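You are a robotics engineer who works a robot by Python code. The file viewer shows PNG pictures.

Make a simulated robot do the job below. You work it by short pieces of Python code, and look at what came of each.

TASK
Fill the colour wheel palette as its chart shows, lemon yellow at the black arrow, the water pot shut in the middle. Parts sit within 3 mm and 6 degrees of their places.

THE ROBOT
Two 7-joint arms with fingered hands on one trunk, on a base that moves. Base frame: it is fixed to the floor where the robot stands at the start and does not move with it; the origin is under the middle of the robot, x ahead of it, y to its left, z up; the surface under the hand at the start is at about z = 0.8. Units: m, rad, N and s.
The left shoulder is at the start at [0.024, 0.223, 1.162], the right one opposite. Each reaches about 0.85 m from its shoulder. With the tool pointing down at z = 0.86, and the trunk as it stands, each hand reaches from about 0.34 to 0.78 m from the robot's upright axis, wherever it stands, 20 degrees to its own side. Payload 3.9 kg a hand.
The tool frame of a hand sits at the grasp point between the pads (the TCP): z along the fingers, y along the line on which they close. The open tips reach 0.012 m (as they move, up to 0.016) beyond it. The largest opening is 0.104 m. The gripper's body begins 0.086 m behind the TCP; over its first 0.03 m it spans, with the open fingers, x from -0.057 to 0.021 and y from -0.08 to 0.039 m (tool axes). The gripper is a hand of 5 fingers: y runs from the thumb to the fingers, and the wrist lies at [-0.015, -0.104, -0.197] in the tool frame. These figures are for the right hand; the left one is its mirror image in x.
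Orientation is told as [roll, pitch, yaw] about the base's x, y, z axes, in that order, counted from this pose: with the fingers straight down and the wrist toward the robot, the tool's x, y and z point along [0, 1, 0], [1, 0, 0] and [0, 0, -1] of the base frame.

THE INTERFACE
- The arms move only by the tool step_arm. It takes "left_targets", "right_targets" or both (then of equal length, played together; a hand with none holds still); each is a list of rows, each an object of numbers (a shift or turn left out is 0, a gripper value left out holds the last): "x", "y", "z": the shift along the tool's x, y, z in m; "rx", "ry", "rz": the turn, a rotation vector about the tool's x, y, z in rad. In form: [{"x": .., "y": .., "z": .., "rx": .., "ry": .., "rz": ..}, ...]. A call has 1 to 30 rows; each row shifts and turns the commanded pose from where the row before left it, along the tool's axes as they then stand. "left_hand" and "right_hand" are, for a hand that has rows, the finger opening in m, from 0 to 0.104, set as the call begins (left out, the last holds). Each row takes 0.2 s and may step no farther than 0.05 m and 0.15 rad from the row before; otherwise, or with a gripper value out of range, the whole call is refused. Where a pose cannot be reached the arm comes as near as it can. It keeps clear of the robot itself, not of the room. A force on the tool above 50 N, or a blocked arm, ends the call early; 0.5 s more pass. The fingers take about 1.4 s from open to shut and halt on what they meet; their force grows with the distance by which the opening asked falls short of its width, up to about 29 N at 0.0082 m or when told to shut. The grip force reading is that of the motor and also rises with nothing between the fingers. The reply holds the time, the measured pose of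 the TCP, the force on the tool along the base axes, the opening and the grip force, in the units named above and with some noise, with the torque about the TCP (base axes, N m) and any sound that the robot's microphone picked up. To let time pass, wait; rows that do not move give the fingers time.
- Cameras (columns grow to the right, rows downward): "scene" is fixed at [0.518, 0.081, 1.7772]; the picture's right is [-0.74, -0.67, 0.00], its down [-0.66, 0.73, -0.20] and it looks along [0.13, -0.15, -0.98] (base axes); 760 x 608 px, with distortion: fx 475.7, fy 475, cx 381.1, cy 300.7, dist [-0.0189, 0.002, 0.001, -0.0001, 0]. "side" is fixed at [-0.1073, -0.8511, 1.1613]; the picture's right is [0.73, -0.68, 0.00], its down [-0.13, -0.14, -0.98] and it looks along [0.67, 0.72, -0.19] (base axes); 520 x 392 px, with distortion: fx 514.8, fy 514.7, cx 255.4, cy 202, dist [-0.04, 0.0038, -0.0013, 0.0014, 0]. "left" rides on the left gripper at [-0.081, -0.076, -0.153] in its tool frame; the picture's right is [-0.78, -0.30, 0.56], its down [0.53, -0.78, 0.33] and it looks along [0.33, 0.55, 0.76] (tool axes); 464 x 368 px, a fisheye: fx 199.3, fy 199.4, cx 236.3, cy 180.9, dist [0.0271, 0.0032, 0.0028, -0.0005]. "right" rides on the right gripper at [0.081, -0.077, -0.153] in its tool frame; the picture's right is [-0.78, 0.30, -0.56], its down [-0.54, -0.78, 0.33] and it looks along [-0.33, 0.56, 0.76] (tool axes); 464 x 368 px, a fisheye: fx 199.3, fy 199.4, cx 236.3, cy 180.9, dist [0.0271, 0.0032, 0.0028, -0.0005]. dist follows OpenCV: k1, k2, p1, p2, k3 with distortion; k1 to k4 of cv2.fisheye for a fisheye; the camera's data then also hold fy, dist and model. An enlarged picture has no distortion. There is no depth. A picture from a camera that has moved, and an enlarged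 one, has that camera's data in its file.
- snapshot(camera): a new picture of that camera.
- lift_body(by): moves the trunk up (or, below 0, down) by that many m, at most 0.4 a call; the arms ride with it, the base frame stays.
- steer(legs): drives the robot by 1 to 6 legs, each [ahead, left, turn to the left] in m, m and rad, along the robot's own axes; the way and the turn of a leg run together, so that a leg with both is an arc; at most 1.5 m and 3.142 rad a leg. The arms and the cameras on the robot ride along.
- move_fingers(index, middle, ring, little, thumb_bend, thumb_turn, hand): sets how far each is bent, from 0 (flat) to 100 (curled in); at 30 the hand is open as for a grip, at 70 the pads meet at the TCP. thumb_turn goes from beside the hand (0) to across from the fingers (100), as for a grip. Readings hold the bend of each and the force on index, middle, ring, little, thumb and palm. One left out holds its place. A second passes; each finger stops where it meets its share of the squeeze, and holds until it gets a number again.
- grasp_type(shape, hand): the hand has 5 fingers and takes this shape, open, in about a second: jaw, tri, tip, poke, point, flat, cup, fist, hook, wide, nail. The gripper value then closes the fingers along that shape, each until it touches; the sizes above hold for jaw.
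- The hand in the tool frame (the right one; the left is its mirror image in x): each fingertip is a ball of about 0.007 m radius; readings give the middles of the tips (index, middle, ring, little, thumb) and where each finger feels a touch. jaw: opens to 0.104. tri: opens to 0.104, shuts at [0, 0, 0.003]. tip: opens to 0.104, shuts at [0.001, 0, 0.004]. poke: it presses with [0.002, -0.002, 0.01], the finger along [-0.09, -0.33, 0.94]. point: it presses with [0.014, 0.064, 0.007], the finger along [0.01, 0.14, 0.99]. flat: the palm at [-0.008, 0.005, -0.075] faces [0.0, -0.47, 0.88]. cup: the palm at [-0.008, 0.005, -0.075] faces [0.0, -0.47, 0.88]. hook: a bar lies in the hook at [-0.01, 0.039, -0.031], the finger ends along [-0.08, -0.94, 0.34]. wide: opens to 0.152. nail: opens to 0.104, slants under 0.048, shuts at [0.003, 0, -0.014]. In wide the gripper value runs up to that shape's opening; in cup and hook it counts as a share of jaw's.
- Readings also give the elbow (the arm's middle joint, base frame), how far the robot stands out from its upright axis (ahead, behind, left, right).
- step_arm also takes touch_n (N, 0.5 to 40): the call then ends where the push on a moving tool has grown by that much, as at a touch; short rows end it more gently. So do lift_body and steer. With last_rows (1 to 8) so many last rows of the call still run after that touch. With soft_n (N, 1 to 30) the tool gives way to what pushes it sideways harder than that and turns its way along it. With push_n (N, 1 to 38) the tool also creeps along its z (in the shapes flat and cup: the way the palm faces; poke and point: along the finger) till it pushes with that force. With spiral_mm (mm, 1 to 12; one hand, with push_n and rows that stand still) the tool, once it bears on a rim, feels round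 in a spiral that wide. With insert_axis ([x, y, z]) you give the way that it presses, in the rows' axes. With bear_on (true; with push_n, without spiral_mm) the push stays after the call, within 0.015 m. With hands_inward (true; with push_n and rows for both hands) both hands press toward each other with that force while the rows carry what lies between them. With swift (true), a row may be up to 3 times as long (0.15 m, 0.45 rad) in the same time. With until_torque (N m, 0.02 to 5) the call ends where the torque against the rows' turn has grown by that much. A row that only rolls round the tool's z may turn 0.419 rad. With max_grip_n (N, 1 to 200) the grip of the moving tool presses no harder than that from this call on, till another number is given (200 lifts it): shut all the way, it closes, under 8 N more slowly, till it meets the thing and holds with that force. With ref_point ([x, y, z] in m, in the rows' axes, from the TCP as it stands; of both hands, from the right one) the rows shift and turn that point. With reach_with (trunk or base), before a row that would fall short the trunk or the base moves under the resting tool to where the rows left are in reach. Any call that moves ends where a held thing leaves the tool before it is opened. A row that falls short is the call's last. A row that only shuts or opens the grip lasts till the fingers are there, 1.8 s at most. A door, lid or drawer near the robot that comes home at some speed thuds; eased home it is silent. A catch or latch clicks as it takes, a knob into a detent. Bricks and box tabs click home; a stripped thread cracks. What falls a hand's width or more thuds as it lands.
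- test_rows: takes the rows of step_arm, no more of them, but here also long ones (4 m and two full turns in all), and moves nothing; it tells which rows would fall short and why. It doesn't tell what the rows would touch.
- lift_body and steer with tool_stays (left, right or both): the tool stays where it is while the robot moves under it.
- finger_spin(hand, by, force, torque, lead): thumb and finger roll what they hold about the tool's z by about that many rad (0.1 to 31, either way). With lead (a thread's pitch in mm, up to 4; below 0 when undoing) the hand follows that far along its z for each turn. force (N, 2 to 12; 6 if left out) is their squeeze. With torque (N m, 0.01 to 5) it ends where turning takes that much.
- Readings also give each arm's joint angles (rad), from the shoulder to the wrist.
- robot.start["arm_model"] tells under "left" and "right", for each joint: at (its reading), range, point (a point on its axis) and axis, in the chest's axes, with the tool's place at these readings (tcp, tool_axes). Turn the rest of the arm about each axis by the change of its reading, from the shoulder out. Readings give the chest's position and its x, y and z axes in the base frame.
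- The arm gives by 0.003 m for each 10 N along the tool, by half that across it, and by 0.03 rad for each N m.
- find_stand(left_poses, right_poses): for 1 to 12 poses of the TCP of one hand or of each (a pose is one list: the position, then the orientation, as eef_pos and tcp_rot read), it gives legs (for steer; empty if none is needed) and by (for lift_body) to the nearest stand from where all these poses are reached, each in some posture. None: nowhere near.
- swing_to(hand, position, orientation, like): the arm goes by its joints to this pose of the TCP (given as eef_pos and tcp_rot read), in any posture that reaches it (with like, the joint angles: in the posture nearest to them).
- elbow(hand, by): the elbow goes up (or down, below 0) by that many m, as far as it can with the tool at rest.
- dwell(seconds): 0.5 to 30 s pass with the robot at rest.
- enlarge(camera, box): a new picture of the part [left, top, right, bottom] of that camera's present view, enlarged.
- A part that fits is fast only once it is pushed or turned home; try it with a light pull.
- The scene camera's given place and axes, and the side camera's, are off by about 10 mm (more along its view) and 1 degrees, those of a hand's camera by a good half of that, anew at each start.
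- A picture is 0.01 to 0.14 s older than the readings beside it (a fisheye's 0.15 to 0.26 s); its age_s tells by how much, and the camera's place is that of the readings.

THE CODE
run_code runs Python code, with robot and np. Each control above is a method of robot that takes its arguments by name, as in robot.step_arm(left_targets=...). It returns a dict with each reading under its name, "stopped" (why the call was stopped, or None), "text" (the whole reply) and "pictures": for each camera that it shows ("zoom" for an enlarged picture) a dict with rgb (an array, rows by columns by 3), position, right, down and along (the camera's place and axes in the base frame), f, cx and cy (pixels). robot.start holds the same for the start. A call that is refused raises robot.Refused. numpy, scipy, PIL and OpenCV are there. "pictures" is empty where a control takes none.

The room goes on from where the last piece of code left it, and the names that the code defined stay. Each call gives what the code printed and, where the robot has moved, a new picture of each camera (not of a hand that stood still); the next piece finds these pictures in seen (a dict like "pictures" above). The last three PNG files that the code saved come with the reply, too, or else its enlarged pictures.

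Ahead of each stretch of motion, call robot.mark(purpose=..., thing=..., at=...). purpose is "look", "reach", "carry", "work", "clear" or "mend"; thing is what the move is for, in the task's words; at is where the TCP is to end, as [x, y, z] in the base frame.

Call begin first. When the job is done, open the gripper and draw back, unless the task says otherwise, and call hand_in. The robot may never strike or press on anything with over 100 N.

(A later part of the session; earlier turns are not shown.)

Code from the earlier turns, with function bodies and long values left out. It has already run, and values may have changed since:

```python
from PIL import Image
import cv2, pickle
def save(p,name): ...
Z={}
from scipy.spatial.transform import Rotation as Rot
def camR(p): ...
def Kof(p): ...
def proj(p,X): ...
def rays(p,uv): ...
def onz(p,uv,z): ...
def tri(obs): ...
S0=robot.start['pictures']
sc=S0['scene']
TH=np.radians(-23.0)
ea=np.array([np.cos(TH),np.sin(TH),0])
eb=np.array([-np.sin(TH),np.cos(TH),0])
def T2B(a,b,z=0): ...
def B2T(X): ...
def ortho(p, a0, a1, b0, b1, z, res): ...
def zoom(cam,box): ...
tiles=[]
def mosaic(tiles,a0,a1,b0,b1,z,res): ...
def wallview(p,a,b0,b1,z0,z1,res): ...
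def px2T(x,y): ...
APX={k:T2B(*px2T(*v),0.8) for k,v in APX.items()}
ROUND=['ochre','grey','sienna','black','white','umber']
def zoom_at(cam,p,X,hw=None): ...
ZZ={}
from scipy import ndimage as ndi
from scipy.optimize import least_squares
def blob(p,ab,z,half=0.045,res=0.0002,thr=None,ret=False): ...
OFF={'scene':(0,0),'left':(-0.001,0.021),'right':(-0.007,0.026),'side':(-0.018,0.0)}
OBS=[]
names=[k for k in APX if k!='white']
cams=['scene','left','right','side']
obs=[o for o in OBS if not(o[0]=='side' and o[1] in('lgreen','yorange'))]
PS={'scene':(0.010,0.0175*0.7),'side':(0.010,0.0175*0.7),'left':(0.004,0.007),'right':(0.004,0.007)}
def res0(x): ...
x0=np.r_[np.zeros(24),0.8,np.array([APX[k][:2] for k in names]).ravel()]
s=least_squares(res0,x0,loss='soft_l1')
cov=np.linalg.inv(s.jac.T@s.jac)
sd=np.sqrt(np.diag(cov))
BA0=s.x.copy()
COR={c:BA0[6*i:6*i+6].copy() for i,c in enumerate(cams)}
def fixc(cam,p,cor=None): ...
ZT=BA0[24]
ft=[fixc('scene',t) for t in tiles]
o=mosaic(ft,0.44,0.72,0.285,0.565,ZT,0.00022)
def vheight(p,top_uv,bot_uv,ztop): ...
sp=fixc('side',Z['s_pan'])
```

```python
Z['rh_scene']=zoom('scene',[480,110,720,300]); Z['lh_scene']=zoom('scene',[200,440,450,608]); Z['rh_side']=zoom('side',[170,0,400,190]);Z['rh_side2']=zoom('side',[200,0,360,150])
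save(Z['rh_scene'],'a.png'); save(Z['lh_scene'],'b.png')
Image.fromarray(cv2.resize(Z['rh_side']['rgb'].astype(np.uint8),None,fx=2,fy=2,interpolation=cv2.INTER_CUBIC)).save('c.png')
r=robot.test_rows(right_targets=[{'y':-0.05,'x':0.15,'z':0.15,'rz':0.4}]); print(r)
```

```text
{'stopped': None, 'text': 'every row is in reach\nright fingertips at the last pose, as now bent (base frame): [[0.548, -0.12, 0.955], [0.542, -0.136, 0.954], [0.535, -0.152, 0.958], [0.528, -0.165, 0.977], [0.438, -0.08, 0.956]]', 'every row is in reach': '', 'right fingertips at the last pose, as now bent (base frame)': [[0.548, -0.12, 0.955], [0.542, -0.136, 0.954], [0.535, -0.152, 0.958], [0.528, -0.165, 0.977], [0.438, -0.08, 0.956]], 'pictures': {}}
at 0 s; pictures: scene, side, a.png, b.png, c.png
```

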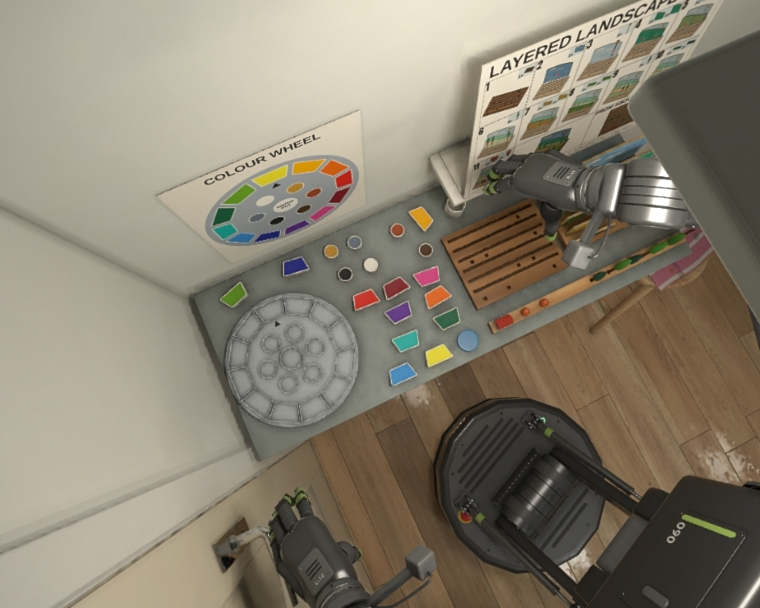

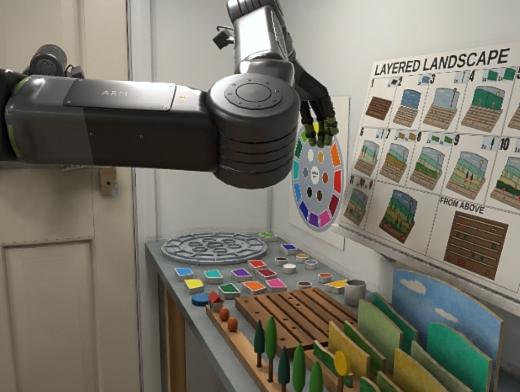

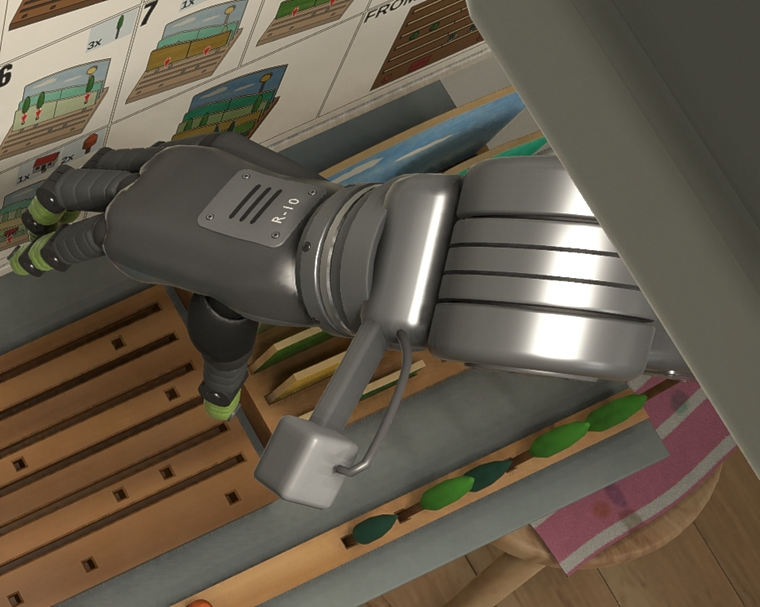

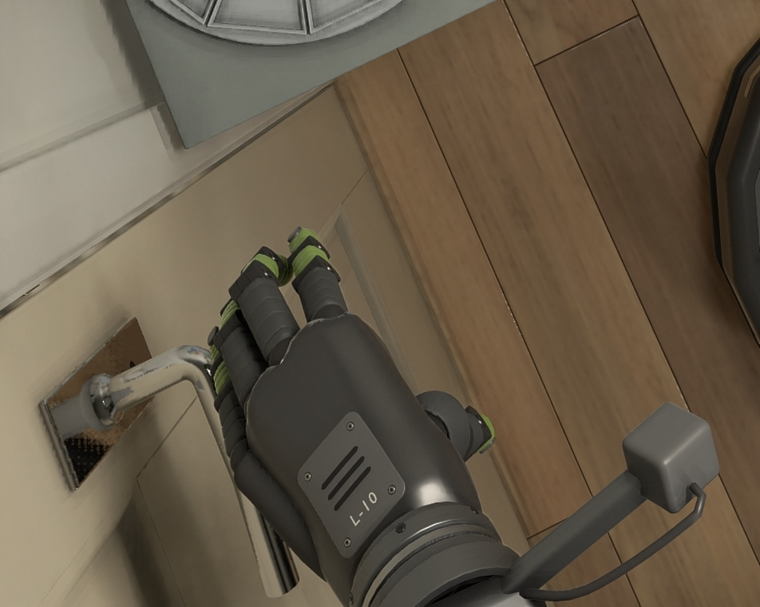

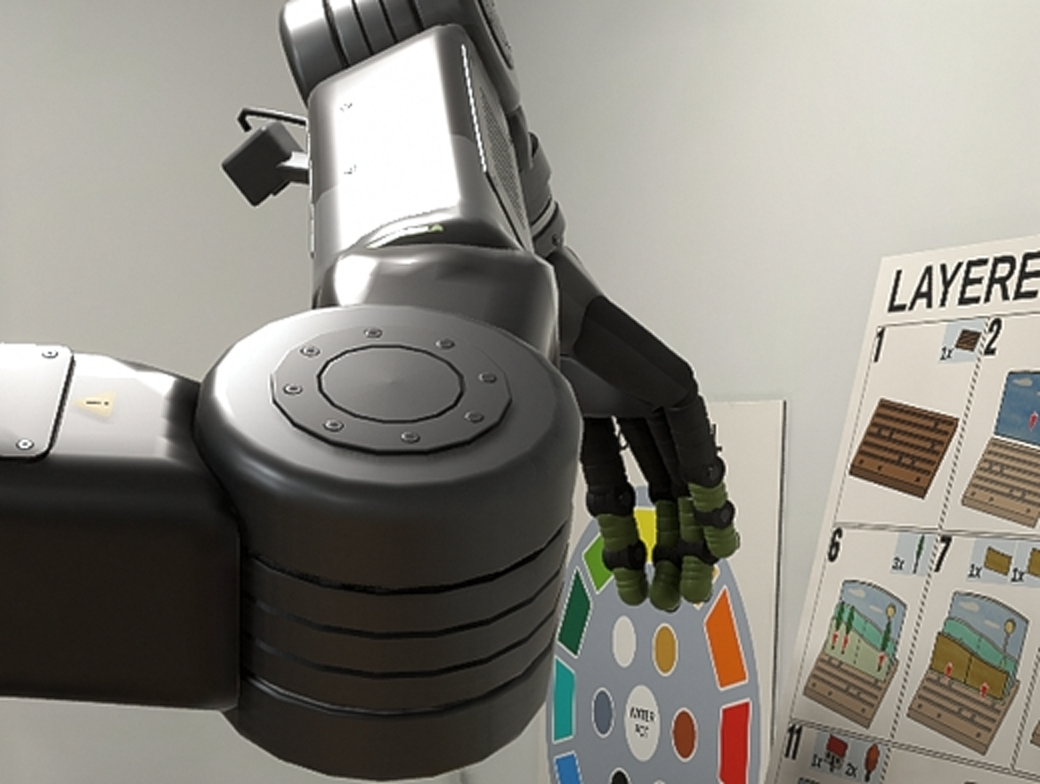

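```python
Z['l_door']=zoom('left',[150,170,340,350]); Z['s_door']=zoom('side',[60,150,200,300]); Z['s_shelf']=zoom('side',[300,200,440,320]); Z['r_shelf']=zoom('right',[170,140,270,240])
def up(p,f=2): return cv2.resize(p['rgb'].astype(np.uint8),None,fx=f,fy=f,interpolation=cv2.INTER_CUBIC)
Image.fromarray(np.hstack([up(Z['l_door'],1.5),up(Z['r_shelf'],1.5)])).save('a.png')
Image.fromarray(np.hstack([up(Z['s_door'],1.5),up(Z['s_shelf'],1.5)])).save('b.png')
for n in['l_door','r_shelf']: print({a:(b if a!='rgb' else b.shape) for a,b in Z[n].items()})
```

```text
{'position': array([0.3777, 0.2001, 1.2155]), 'right': array([-0.2955, -0.7773, -0.5554]), 'down': array([-0.7785,  0.533 , -0.3315]), 'along': array([ 0.5537,  0.3344, -0.7625]), 'f': 340.5, 'cx': 206.1, 'cy': 32.1, 'age_s': 0.188, 'rgb': (464, 464, 3)}
{'position': array([ 0.4658, -0.1714,  1.26  ]), 'right': array([ 0.2975, -0.7757,  0.5565]), 'down': array([-0.7766, -0.5357, -0.3314]), 'along': array([ 0.5552, -0.3336, -0.7618]), 'f': 874.7, 'cx': 310.1, 'cy': 187.9, 'age_s': 0.22, 'rgb': (464, 464, 3)}
at 0 s; pictures: a.png, b.png
```

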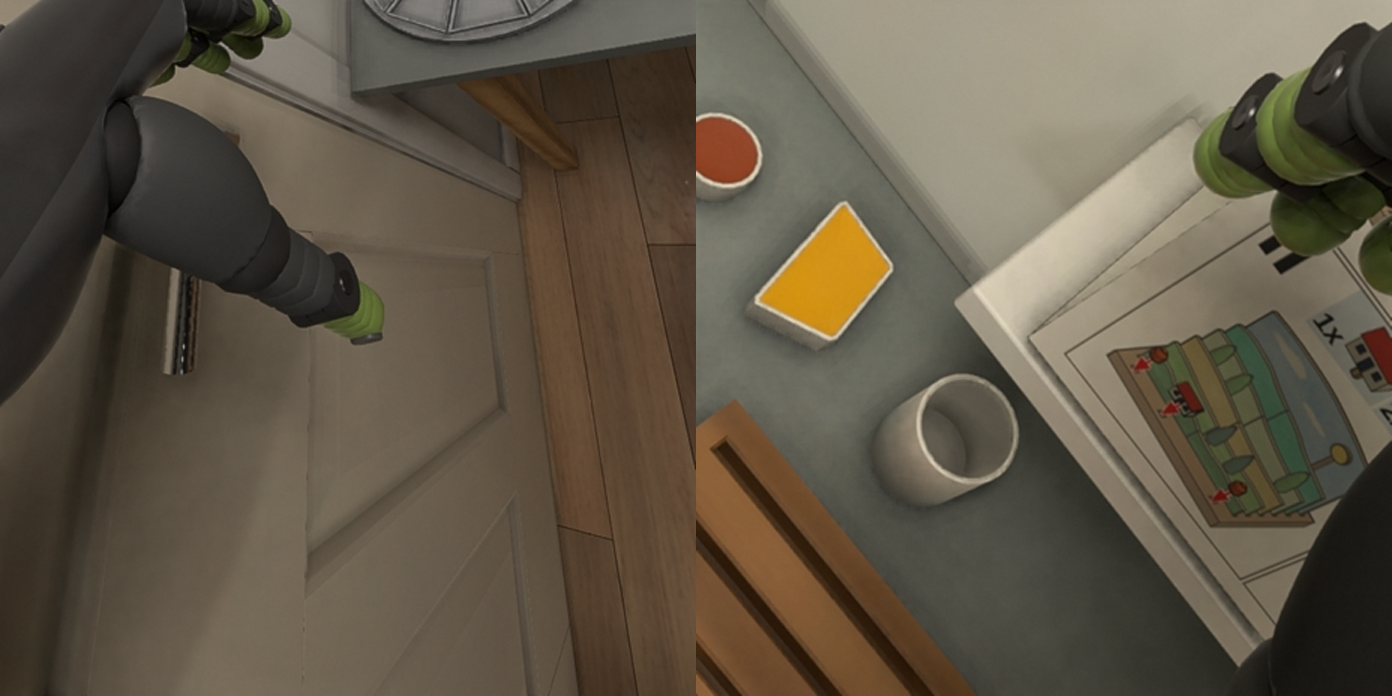

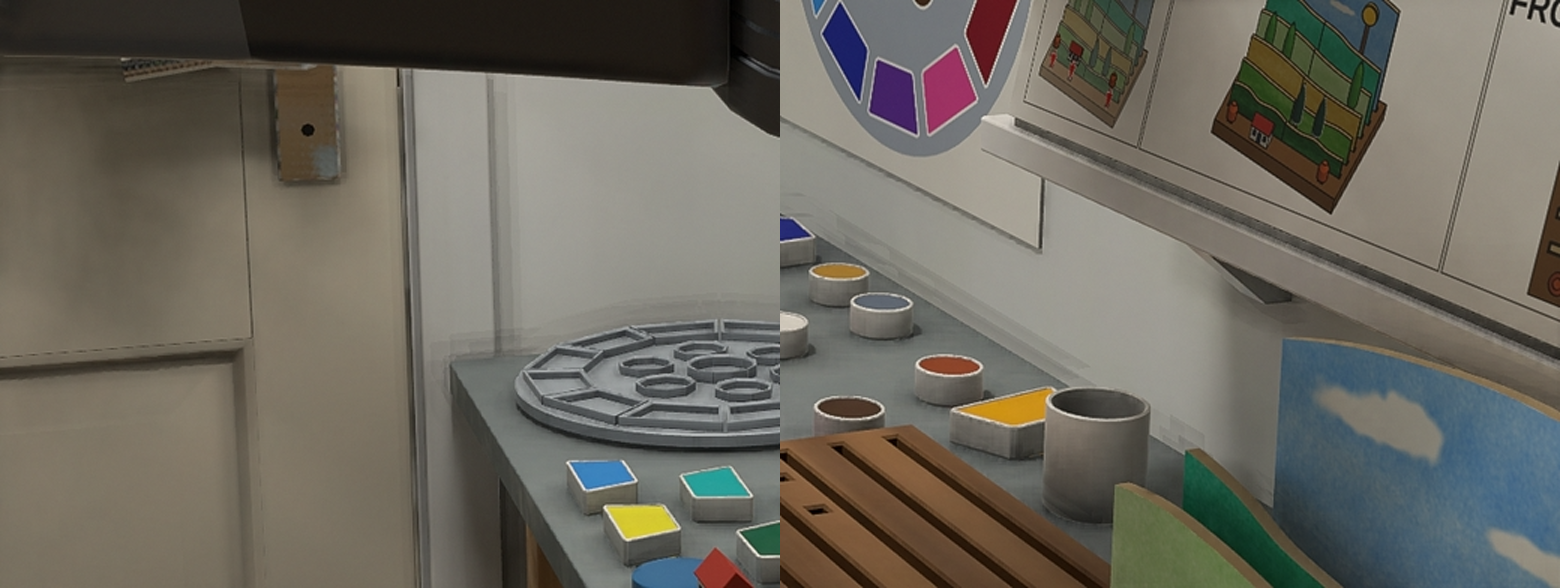

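```python
def T3(X): return np.r_[B2T(X),X[2]]
def tr(*o):
    X,e=tri([(fixc(c,p),uv) for c,p,uv in o]); return T3(X),np.round(e,4)
print('handle end',tr(('left',Z['l_door'],(178/1.5,372/1.5)),('scene',Z['lh_scene'],(282,592))))
print('plate corner',tr(('side',Z['s_door'],(338/1.5,180/1.5)),('scene',Z['lh_scene'],(134,318))))
print('door bottom',tr(('left',Z['l_door'],(520/1.5,203/1.5)),('scene',Z['lh_scene'],(333,84))))
print('door panel',tr(('left',Z['l_door'],(303/1.5,232/1.5)),('side',Z['s_door'],(251/1.5,338/1.5))))
print('table FL',tr(('left',Z['l_door'],(351/1.5,92/1.5)),('scene',Z['lh_scene'],(187,148)),('side',Z['s_door'],(452/1.5,363/1.5))))
print('shelf corner top',tr(('right',Z['r_shelf'],((972-696)/1.5,288/1.5)),('scene',Z['pot'],(370,332)),('side',Z['s_shelf'],((983-780)/1.5,120/1.5))))
print('shelf corner bot',tr(('right',Z['r_shelf'],((955-696)/1.5,302/1.5)),('side',Z['s_shelf'],((981-780)/1.5,149/1.5))))
print('shelf back',tr(('right',Z['r_shelf'],((1193-696)/1.5,117/1.5)),('scene',Z['pot'],(222,40))))
print('pot top',tr(('right',Z['r_shelf'],((968-696)/1.5,428/1.5)),('side',Z['side2'],(335,210))))
print('chart corner',tr(('side',Z['s_shelf'],((1041-780)/1.5,249/1.5)),('scene',Z['chart'],(713,354))))
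print('poster TL',tr(('side',S0['side'],(374,60)),('scene',S0['scene'],(483,64))))
print('arrow',tr(('side',Z['s_pal2'],((1035-780)/1.5,257.5/1.5)),('scene',Z['pal'],(315,181))))
print('corner line', T3(onz(fixc('scene',Z['pal']),(7,73),0.8)[0]))
for uv in [(437,485),(470,405),(540,400),(602,470),(520,572)]: print('base',onz(fixc('scene',sc),uv,0.2))
```

```text
handle end (array([0.2146, 0.5357, 1.015 ]), array([0.0004, 0.0004]))
plate corner (array([0.3507, 0.5845, 0.9288]), array([0.0001, 0.0001]))
door bottom (array([ 0.3957,  0.5937, -0.0379]), array([0.0034, 0.0034]))
door panel (array([0.2886, 0.5992, 0.8179]), array([0., 0.]))
table FL (array([0.4196, 0.56  , 0.7985]), array([0.0012, 0.0008, 0.0013]))
shelf corner top (array([0.698 , 0.0199, 0.9472]), array([0.0003, 0.0006, 0.0005]))
shelf corner bot (array([0.6978, 0.0192, 0.9361]), array([0.0001, 0.0001]))
shelf back (array([0.8038, 0.02  , 0.9499]), array([0.0002, 0.0002]))
pot top (array([ 0.7307, -0.0205,  0.8413]), array([0.0001, 0.0001]))
chart corner (array([0.8043, 0.1548, 0.8494]), array([0.0006, 0.0006]))
poster TL (array([ 0.7606, -0.0014,  1.25  ]), array([0.0002, 0.0002]))
arrow (array([0.6566, 0.4235, 0.8118]), array([0.0005, 0.0005]))
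corner line [0.7907 0.5622 0.8   ]
base [[0.192  0.1836 0.2   ]]
base [[ 0.2749 -0.0756  0.2   ]]
base [[ 0.1151 -0.2419  0.2   ]]
base [[-0.1703 -0.2041  0.2   ]]
base [[-0.1651  0.2047  0.2   ]]
at 0 s; pictures: none, as the robot has not moved
```

```python
save(zoom('scene',[380,0,760,360]),'a.png'); save(zoom('scene',[420,360,760,608]),'b.png')
Image.fromarray(np.hstack([up(S0['right']),up(S0['left'])])).save('c.png')
s2=fixc('side',Z['s_pal2'])
def ona(p,uv,a):
    d=rays(p,uv)[0]; t=(a-p['position']@ea)/(d@ea); return T3(p['position']+t*d)
def onb(p,uv,b):
    d=rays(p,uv)[0]; t=(b-p['position']@eb)/(d@eb); return T3(p['position']+t*d)
print(ona(s2,((1288-780)/1.5,40/1.5),0.805),ona(fixc('scene',sc),(20,213),0.805),ona(fixc('scene',sc),(120,262),0.805))
print(ona(fixc('left',S0['left']),(213,15),0.805))
```

```text
[0.805  0.5959 0.831 ] [0.805  0.5866 1.2605] [0.805  0.5841 1.044 ]
[0.805  0.5041 1.0893]
at 0 s; pictures: a.png, b.png, c.png
```

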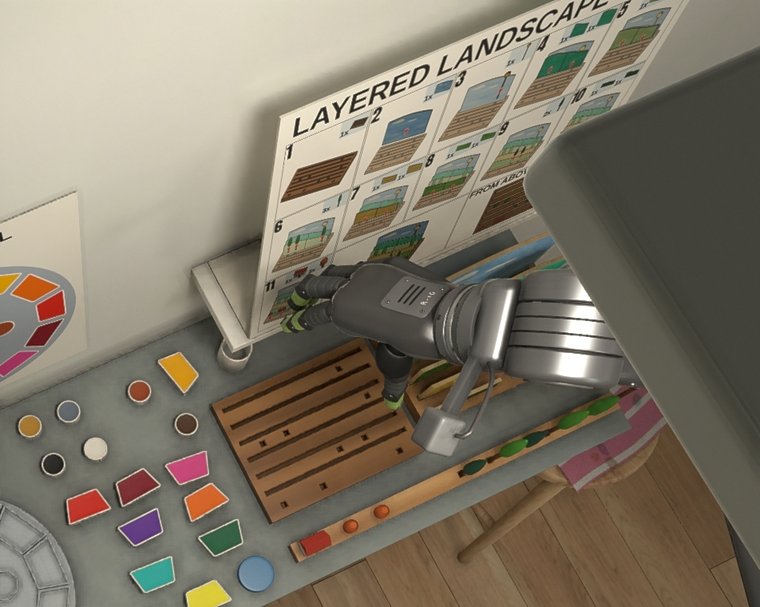

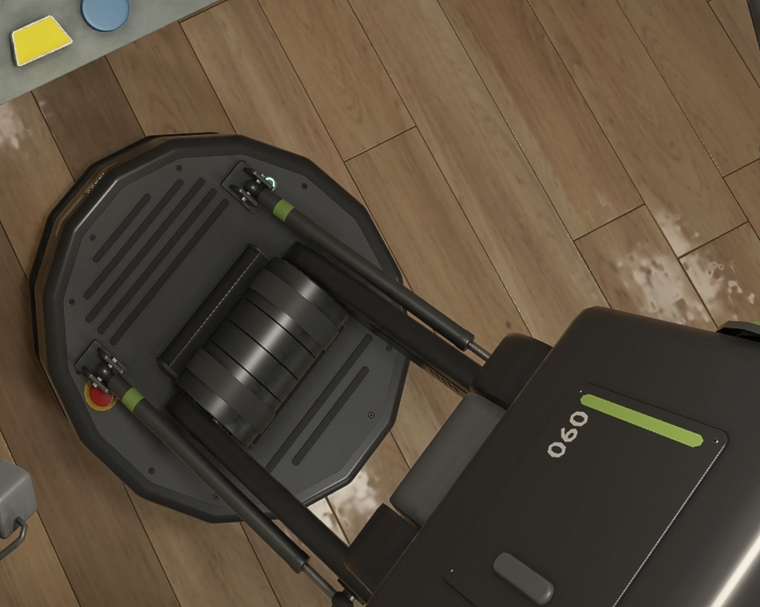

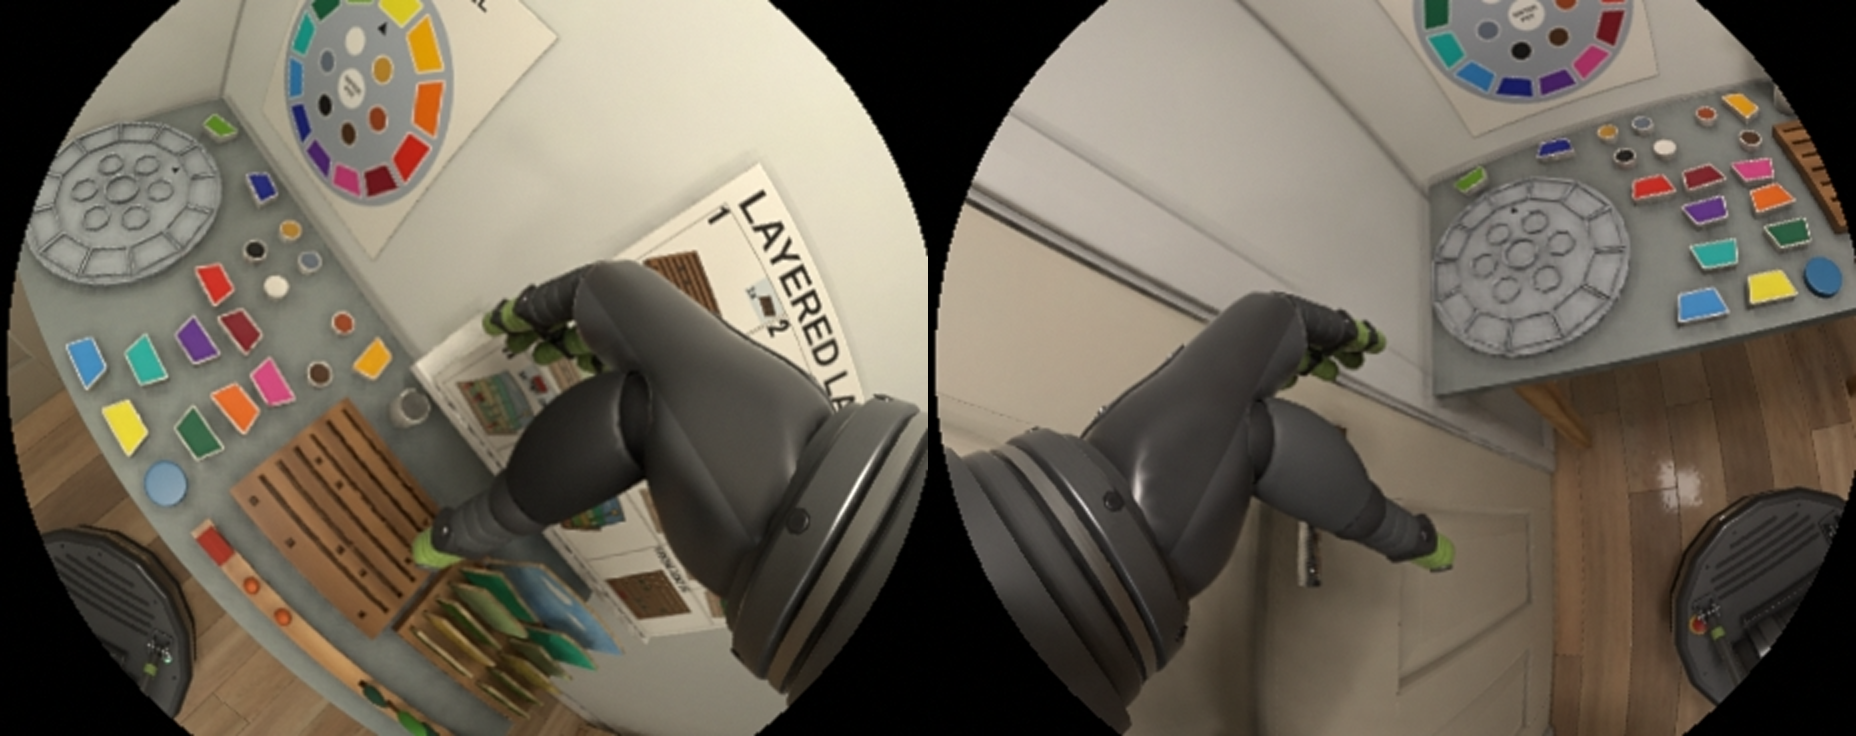

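```python
WEDGE=[k for k in APX if k not in ROUND]
def rot2(t): return np.array([[np.cos(t),-np.sin(t)],[np.sin(t),np.cos(t)]])
def trap_sd(Q,h,wm,sl):
    # Q: local (u radial toward wide side, v); h half depth, wm half width in the middle
    d1=Q[:,0]-h; d2=-Q[:,0]-h; d3=(abs(Q[:,1])-wm-Q[:,0]*np.tan(sl))*np.cos(sl)
    return np.maximum(np.maximum(d1,d2),d3)
def fit_trap(C,c0,al0,fixed=None):
    def r(x):
        Q=(C-x[:2])@rot2(x[2]); return trap_sd(Q,*(fixed if fixed is not None else (x[3],x[4],np.radians(15))))*1e3
    s=least_squares(r,np.r_[c0,al0,0.014,0.023],loss='soft_l1',f_scale=0.2); return s.x,np.sqrt(np.mean(s.fun**2))
AL0=dict(lgreen=18,dblue=172,yorange=103,red=177,dred=184,pink=-5,purple=2,orange=186,turq=-3,dgreen=0,lblue=180,lemon=180)
PAN={}
for k in APX:
    p=fixc('scene',ZZ['scene',k])
    c0=B2T(BA0[25+2*names.index(k):27+2*names.index(k)]) if k!='white' else B2T(APX[k])+[-0.013,0.015]
    c,A,C=blob(p,c0,ZT,thr=(45 if k=='white' else None))
    if k in ROUND: PAN[k]=np.r_[c,0]; print(k,c,'d',2*np.sqrt(A/np.pi))
    else:
        x,e=fit_trap(C,c,np.radians(AL0[k])); PAN[k]=x[:3]; print(k,x[:2],round(np.degrees(x[2]),1),x[3:],round(e,2))
out=[]
for k in ['red','umber']:
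    a,b=PAN[k][:2]; o,m=ortho(fixc('scene',ZZ['scene',k]),a-0.03,a+0.03,b-0.035,b+0.035,ZT,0.0001); out.append(o[:600,:700])
Image.fromarray(np.hstack(out)).save('a.png')
```

```text
lgreen [0.7478 0.4809] 18.6 [0.0142 0.023 ] 0.09
dblue [0.755 0.343] 172.9 [0.0142 0.0229] 0.09
ochre [0.7525 0.2601] d 0.026564643518670012
grey [0.7499 0.2068] d 0.026585724290930715
sienna [0.7364 0.1123] d 0.026509947172939075
yorange [0.7403 0.0523] 102.8 [0.0141 0.0229] 0.09
black [0.694 0.253] d 0.026440695324124575
white [0.6903 0.1958] d 0.029554057719513263
umber [0.6711 0.0764] d 0.026430099201923168
red [0.6284 0.2375] 176.9 [0.0142 0.0229] 0.08
dred [0.625  0.1699] 184.8 [0.0142 0.0229] 0.08
pink [0.6164 0.0982] -4.9 [0.0142 0.0229] 0.09
purple [0.5716 0.1847] 2.3 [0.0143 0.0229] 0.09
orange [0.5716 0.0997] 185.4 [0.0142 0.0229] 0.08
turq [0.5119 0.1962] -3.1 [0.0142 0.0229] 0.09
dgreen [0.5178 0.0993] 0.6 [0.0142 0.0229] 0.08
lblue [0.458  0.2336] 179.1 [0.0142 0.0229] 0.08
lemon [0.4614 0.1512] 179.0 [0.0142 0.0228] 0.08
at 0 s; pictures: a.png
```

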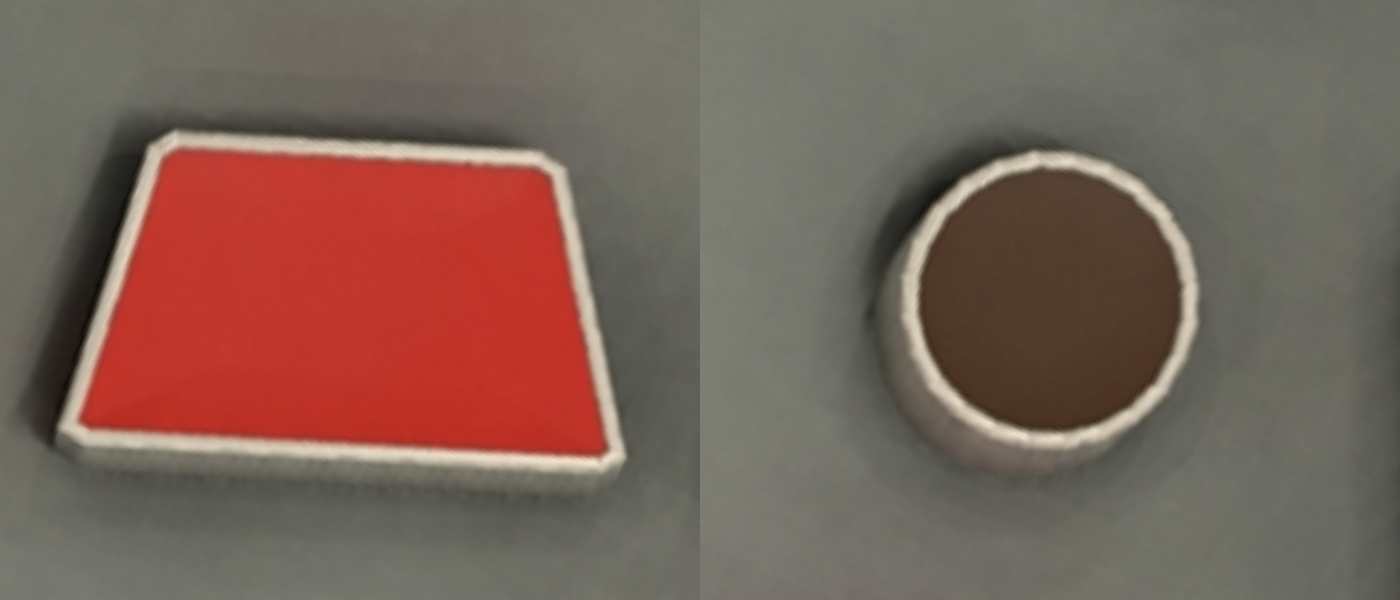

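```python
from scipy.optimize import minimize
ZW=0.8168
res=0.0002; a0,a1,b0,b1=0.43,0.73,0.275,0.575
o=mosaic(ft,a0,a1,b0,b1,ZW,res); g=cv2.GaussianBlur(o.astype(np.float32).mean(2),(0,0),1.0)
def samp(g,P): return ndi.map_coordinates(g,[(a1-P[...,0])/res,(b1-P[...,1])/res],order=1)
pc=np.array([0.5788,0.4232]); pth=np.radians(0.25)
import matplotlib
matplotlib.use('Agg')
import matplotlib.pyplot as plt
fig,ax=plt.subplots(3,1,figsize=(14,12))
rr=np.arange(0.085,0.131,0.0001)
for k in range(12):
    t=pth+k*np.pi/6; P=np.stack(np.meshgrid(rr,np.linspace(-0.015,0.015,60),indexing='ij'),-1)@rot2(t).T+pc
    ax[0].plot(rr*1e3,samp(g,P).mean(1)+k*25); ax[0].text(84,140+k*25,str(k*30))
    vv=np.arange(-0.006,0.006,0.0001); P=np.stack(np.meshgrid(np.linspace(0.1,0.12,60),vv,indexing='ij'),-1)@rot2(t+np.pi/12).T+pc
    ax[1].plot(vv*1e3,samp(g,P).mean(0)+k*25)
rr=np.arange(-0.075,0.075,0.0001)
P=np.stack(np.meshgrid(rr,np.linspace(-0.001,0.001,10),indexing='ij'),-1)@rot2(pth+np.pi/2).T+pc
ax[2].plot(rr*1e3,samp(g,P).mean(1))
for a in ax: a.grid(); a.minorticks_on()
plt.tight_layout(); plt.savefig('a.png')
```

```text
Traceback (most recent call last):
  File "code15", line 8, in <module>
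    import matplotlib
ModuleNotFoundError: No module named 'matplotlib'
at 0 s; pictures: none, as the robot has not moved
```

```python
of=o.astype(np.float32).mean(2)
ims=[]
for k in range(12):
    t=pth+k*np.pi/6; P=np.stack(np.meshgrid(np.arange(0.131,0.085,-0.0001),np.arange(0.036,-0.036,-0.0001),indexing='ij'),-1)@rot2(t).T+pc
    ims.append(samp(of,P)[:460,:720])
im=np.clip((np.vstack([np.hstack([ims[0],ims[3]]),np.hstack([ims[6],ims[9]])])-60)*2,0,255).astype(np.uint8)
Image.fromarray(im).save('a.png')
rr=np.arange(0.085,0.131,0.0001)
for k in range(12):
    t=pth+k*np.pi/6; P=np.stack(np.meshgrid(rr,np.linspace(-0.015,0.015,60),indexing='ij'),-1)@rot2(t).T+pc
    pr=samp(g,P).mean(1); d=np.gradient(pr)
    from scipy.signal import find_peaks
    print(k*30,'up',np.round(rr[find_peaks(d,height=1.0)[0]]*1e3,1),'down',np.round(rr[find_peaks(-d,height=1.0)[0]]*1e3,1))
```

```text
0 up [ 89.3  92.1  97.6 124.3 126.  127.9] down [ 88.   90.3 120.9 123.1 126.9]
30 up [ 89.2  92.3 124.3 128.4] down [ 87.6  90.2  91.3 122.9 126.9]
60 up [ 89.1  92.4  95.1 124.1 125.6 128.8 130.8] down [ 87.5  90.1  91.2 122.7 126.8]
90 up [ 88.9  92.5  96.8 123.9 128.8] down [ 87.6  89.9  90.9 117.7 120.9 122.7 126.6]
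120 up [ 88.7  92.  123.9 125.2 128.  130. ] down [ 87.9  89.8  90.9 123.  126.4]
150 up [ 88.8  91.7  95.  124.1 125.2 127.3 130.5] down [ 88.1  89.8  90.8 123.4 126.4]
180 up [ 88.9  91.7  93.2  97.1 124.3 125.1 128.5] down [ 86.7  87.9  89.8  90.9 118.4 122.1 123.3 126.5]
210 up [ 88.9  91.9 124.4 125.3 125.7 127.1] down [ 87.6  89.9  91.2 123.3 126.5]
240 up [ 89.   92.  124.5 125.7 127.2] down [ 87.2  90.   91.3 123.2 126.6]
270 up [ 89.1  93.7  97.5 124.5 125.6 129. ] down [ 87.3  90.1  91.3 118.4 123.1 126.7]
300 up [ 89.2 124.6 125.8] down [ 85.2  87.8  90.3  91.2 123.2 123.7 126.8]
330 up [ 89.2 124.5 126. ] down [ 88.4  90.3 119.5 123.6 126.9]
at 0 s; pictures: a.png
```

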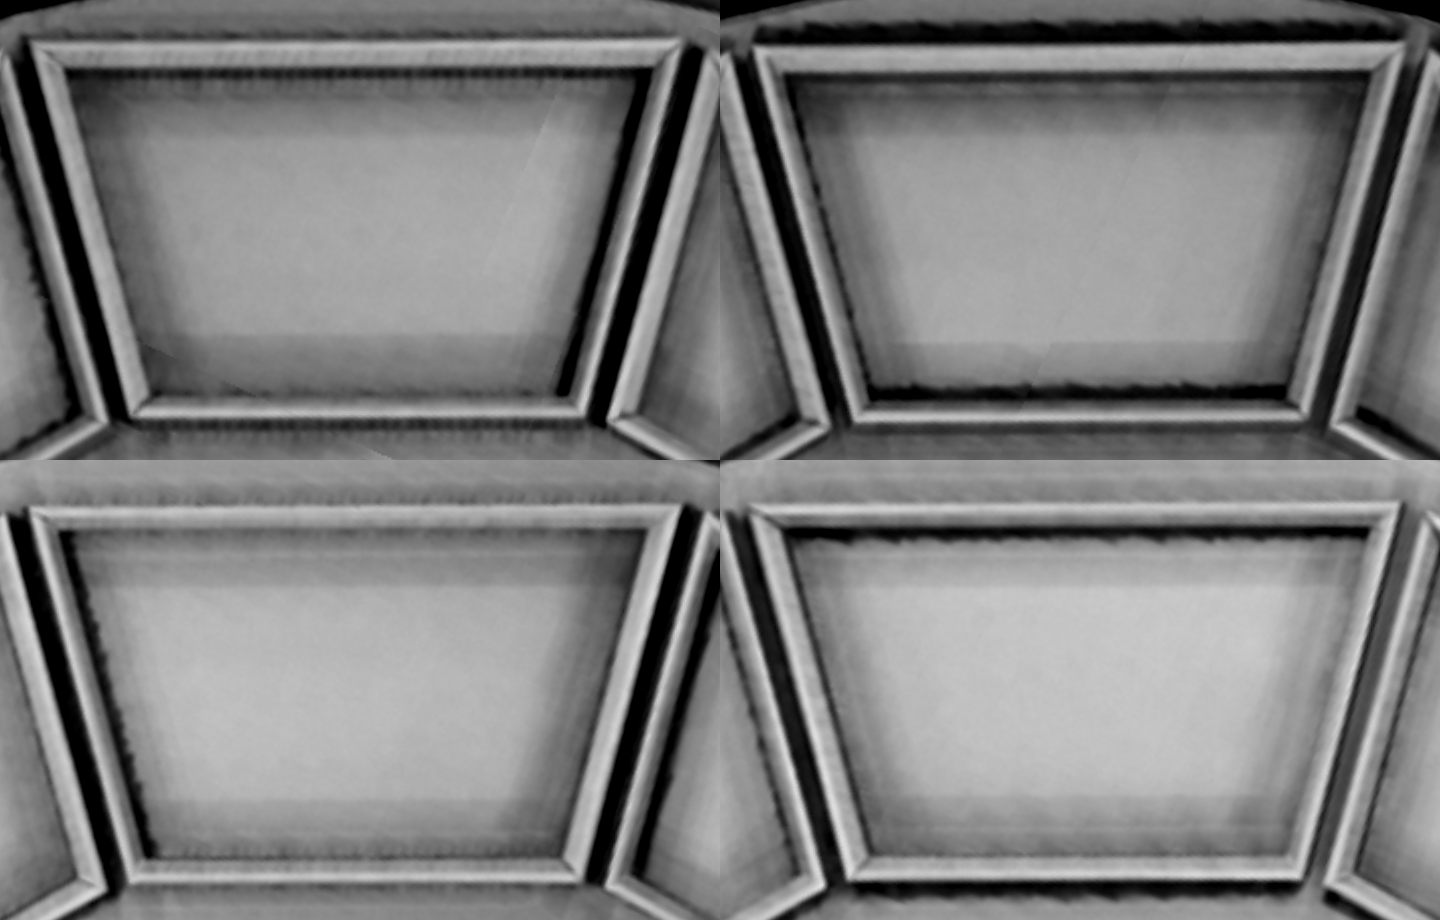

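```python
pc=np.array([0.5790,0.4232]); RW=0.1078; RR=0.0520
AM=robot.start['arm_model']
def rodr(a,t):
    K=np.array([[0,-a[2],a[1]],[a[2],0,-a[0]],[-a[1],a[0],0]]); return np.eye(3)+np.sin(t)*K+(1-np.cos(t))*K@K
class Arm:
    def __init__(s,side):
        m=AM[side]; s.q0=np.array(m['at']); s.lo,s.hi=np.array(m['range']).T; s.p=np.array(m['point']); s.ax=np.array(m['axis']); s.ax/=np.linalg.norm(s.ax,axis=1)[:,None]
        s.t=np.array(m['tcp']); u,_,vt=np.linalg.svd(np.array(m['tool_axes']).T); s.R=u@vt
    def fk(s,q,chest):
        R,t=chest[1].copy(),chest[0].copy(); P=[];A=[]
        for i in range(7):
            P.append(R@s.p[i]+t); A.append(R@s.ax[i]); Ri=rodr(s.ax[i],q[i]-s.q0[i])
            t=t+R@(s.p[i]-Ri@s.p[i]); R=R@Ri
        return R@s.t+t,R@s.R,np.array(P),np.array(A)
    def ik(s,p,R,chest,q,it=60,qref=None,k=0.0):
        q=np.array(q,float)
        for n in range(it):
            x,Rc,P,A=s.fk(q,chest); e=np.r_[p-x,0.3*Rot.from_matrix(R@Rc.T).as_rotvec()]
            if np.linalg.norm(e)<1e-4 and (k==0 or n>=3): break
            J=np.vstack([np.cross(A,x-P).T,0.3*A.T]); Ji=J.T@np.linalg.inv(J@J.T+1e-4*np.eye(6))
            dq=Ji@e
            if k and n<3: dq+=(np.eye(7)-Ji@J)@(k*((qref if qref is not None else (s.lo+s.hi)/2)-q))
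            dq*=min(1,0.3/(abs(dq).max()+1e-9)); q=np.clip(q+dq,s.lo+0.02,s.hi-0.02)
        return q,np.linalg.norm(e)
AR,AL=Arm('right'),Arm('left')
R00=np.array([[0,1,0],[1,0,0],[0,0,-1.]]).T
def rpy2R(r): return Rot.from_euler('xyz',r).as_matrix()@R00
def R2rpy(R): return Rot.from_matrix(R@R00.T).as_euler('xyz')
def Rtool(psi,roll=0,pitch=0):
    # psi: yaw in table frame (deg); roll>0: wrist toward tool +x; pitch>0: wrist further back
    return Rot.from_euler('z',TH+np.radians(psi)).as_matrix()@R00@Rot.from_euler('y',-np.radians(roll)).as_matrix()@Rot.from_euler('x',-np.radians(pitch)).as_matrix()
st=robot.start
CH0=(np.array(st['chest position']),np.array(st['chest axes']).T)
print(AR.fk(st['right_joint angles'],CH0)[0],st['right_eef_pos'],AR.fk(st['right_joint angles'],CH0)[2][3],st['right_elbow'])
W=np.array([-0.015,-0.104,-0.197]); print(T3(Rtool(0,30,0)@W),T3(Rtool(0,0,20)@W))
def chest_at(a,b,hd,dz=0):
    Rz=Rot.from_euler('z',TH+np.radians(hd)).as_matrix(); return (T2B(a,b,0)+Rz@(CH0[0]+[0,0,dz]),Rz@CH0[1])
# spheres of the right hand in the tool frame (x,y,z,r)
HS=[(0.003,0.028,0.003,0.008),(0.004,0.036,-0.02,0.009),(0.006,0.04,-0.045,0.010),(0,-0.028,0.003,0.008),(0,-0.04,-0.02,0.010),(0,-0.05,-0.045,0.013),(0,-0.05,-0.075,0.018)]
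for x in(-0.011,-0.028,-0.047): HS+=[(x,0.031,-0.05,0.010),(x,0.01,-0.03,0.010)]
for x in(0.008,-0.018,-0.044): HS+=[(x,0.022,-0.085,0.015),(x,0.0,-0.105,0.017),(x,-0.025,-0.12,0.02)]
HS+=[(-0.015,-0.055,-0.135,0.036),(-0.015,-0.075,-0.16,0.042),(-0.015,-0.104,-0.197,0.052),(0.086,-0.085,-0.164,0.027),(0.05,-0.085,-0.164,0.015)]
HS=np.array(HS)
BOX={'back':[0.803,2,-2,2,0,2],'left':[-2,2,0.583,2,0,2],'frame':[0.39,0.46,0.572,2,0,2],'handle':[0.2,0.36,0.522,2,0.99,1.04],
'shelf':[0.697,2,-2,0.02,0.935,0.949],'poster':[0.70,2,-2,0.0,0.949,1.26],'bracket':[0.73,2,-0.09,-0.05,0.88,0.94],'table':[0.419,0.8,-0.55,0.56,0.7,0.8],
'board':[0.51,0.68,-0.2,0.035,0.8,0.822],'house':[0.445,0.48,-0.03,0.03,0.8,0.852],'trees':[0.44,0.48,-0.55,-0.03,0.8,0.9],'sheets':[0.5,0.8,-0.55,-0.19,0.8,0.95]}
BN=list(BOX); BX=np.array([BOX[k] for k in BN])
MT=np.array([ea,eb,[0,0,1]])
def clear(C,r,skip=()):
    Q=C@MT.T; lo=BX[:,0::2]; hi=BX[:,1::2]
    d=np.maximum(lo[None]-Q[:,None],Q[:,None]-hi[None]); D=np.linalg.norm(np.maximum(d,0),axis=2)+np.minimum(d.max(2),0)-r[:,None]
    for k in skip: D[:,BN.index(k)]=9
    i,j=np.unravel_index(D.argmin(),D.shape); return D[i,j],BN[j],i
def hclear(p,R,skip=('table',)): return clear(HS[:,:3]@R.T+p,HS[:,3],skip)
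def aclear(P):
    t=np.linspace(0,1,6)[:,None]; C=np.vstack([P[1]+(P[3]-P[1])*t,P[3]+(P[5]-P[3])*t]); r=np.r_[np.linspace(0.07,0.075,6),np.linspace(0.075,0.05,6)]
    return clear(C,r)
THW=dict(lemon=0,yorange=-30,orange=-60,red=-90,dred=-120,pink=-150,purple=180,dblue=150,lblue=120,turq=90,dgreen=60,lgreen=30)
THR=dict(ochre=-30,sienna=-90,umber=-150,black=150,grey=90,white=30)
def well(k):
    if k in THW: t=pth+np.radians(THW[k]); return np.r_[pc+RW*np.array([np.cos(t),np.sin(t)]),t]
    if k in THR: t=pth+np.radians(THR[k]); return np.r_[pc+RR*np.array([np.cos(t),np.sin(t)]),t]
    return np.r_[pc,0]
for k in THW:
    for fl in(0,180):
        s=''
        for roll in(-20,-10,0,15,30,40):
            c1=hclear(T2B(*PAN[k][:2],0.813),Rtool(np.degrees(PAN[k][2])+fl,roll)); c2=hclear(T2B(*well(k)[:2],0.825),Rtool(np.degrees(well(k)[2])+fl,roll))
            s+=' | %d: %3.0f %3.0f'%(roll,c1[0]*1e3,c2[0]*1e3)
        print('%8s %4.0f>%4.0f'%(k,(np.degrees(PAN[k][2])+fl+90)%360-90,(THW[k]+fl+90)%360-90),s)
```

```text
[ 0.5417 -0.2517  1.1078] [0.5429, -0.2532, 1.1072] [ 0.2593 -0.4499  1.1415] [0.2575, -0.4515, 1.1397]
[-0.104   0.0855  0.1781] [-0.1651 -0.015   0.1495]
   lemon  179>   0  | -20: 109  66 | -10: 109  66 | 0: 106  47 | 15:  70   7 | 30:  42 -24 | 40:  34 -39
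   lemon   -1> 180  | -20:  42 -39 | -10:  57 -40 | 0:  64 -40 | 15:  73 -40 | 30:  86 -40 | 40:  95 -40
 yorange  103> -30  | -20: -92  91 | -10: -90  87 | 0: -98  69 | 15: -80  35 | 30: -38   8 | 40: -18  -5
 yorange  -77> 150  | -20:  -0 -52 | -10:  -0 -36 | 0: -29 -19 | 15: -68   6 | 30: -98  31 | 40: -113  45
  orange  185> -60  | -20:  50 140 | -10:  36 124 | 0:  15 109 | 15:   2  77 | 30: -22  50 | 40: -38  38
  orange    5> 120  | -20:   2  -5 | -10:   9  23 | 0:  18  52 | 15:  33  97 | 30:  47 139 | 40:  52 127
     red  177> -90  | -20:  14 105 | -10:  16 112 | 0:  18 111 | 15:  21  71 | 30:  23  40 | 40:  25  26
     red   -3>  90  | -20: 125  90 | -10: 125 122 | 0: 124 156 | 15: 124 176 | 30: 123 184 | 40: 123 173
    dred  185> 240  | -20:  29  69 | -10:  27  87 | 0:  24 104 | 15:   5  99 | 30:  -4  72 | 40:  -2  60
    dred    5>  60  | -20:  70 185 | -10:  75 198 | 0:  81 202 | 15:  93 179 | 30: 107 173 | 40: 117 174
    pink   -5> 210  | -20:  -1  39 | -10:   7  67 | 0:  16  97 | 15:  31 141 | 30:  45 132 | 40:  53 117
    pink  175>  30  | -20:  24 152 | -10:   8 122 | 0: -19  95 | 15: -20  65 | 30: -48  63 | 40: -62  54
  purple    2> 180  | -20:  82  26 | -10:  89  59 | 0:  95  89 | 15: 107 102 | 30: 121 114 | 40: 131 123
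  purple  182>   0  | -20:  79  52 | -10:  77  24 | 0:  67   2 | 15:  29  -2 | 30:  16 -36 | 40:  10 -44
   dblue  173> 150  | -20: -117  19 | -10: -113  30 | 0: -109  35 | 15: -103  44 | 30: -97  57 | 40: -93  67
   dblue   -7> -30  | -20:  -1   5 | -10:  -2 -23 | 0:  -2 -38 | 15:  -4 -72 | 30:  -5 -99 | 40:  -6 -112
   lblue  179> 120  | -20: 188  -3 | -10: 183   2 | 0: 154   6 | 15: 111  14 | 30:  70  22 | 40:  40  28
   lblue   -1> -60  | -20: 116 -46 | -10: 135 -62 | 0: 146 -77 | 15: 140 -97 | 30: 126 -118 | 40: 120 -133
    turq   -3>  90  | -20:  84   2 | -10:  99   2 | 0: 106   2 | 15: 117   2 | 30: 131   2 | 40: 141   2
    turq  177> -90  | -20: 131 -104 | -10: 133 -104 | 0: 111 -104 | 15:  90 -104 | 30:  63 -104 | 40:  34 -105
  dgreen    1>  60  | -20:   0  26 | -10:   8  22 | 0:  17  19 | 15:  32  13 | 30:  46   8 | 40:  55   2
  dgreen  181> 240  | -20:  55 -117 | -10:  56 -100 | 0:  53 -84 | 15:  42 -58 | 30:  25 -35 | 40:  13 -47
  lgreen   19>  30  | -20:  -4  61 | -10:  -2  66 | 0:   1  47 | 15: -17  13 | 30: -46 -14 | 40: -60 -27
  lgreen  199> 210  | -20: -69 -69 | -10: -80 -41 | 0: -91 -13 | 15: -107 -33 | 30: -123 -54 | 40: -132 -69
at 0 s; pictures: none, as the robot has not moved
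```

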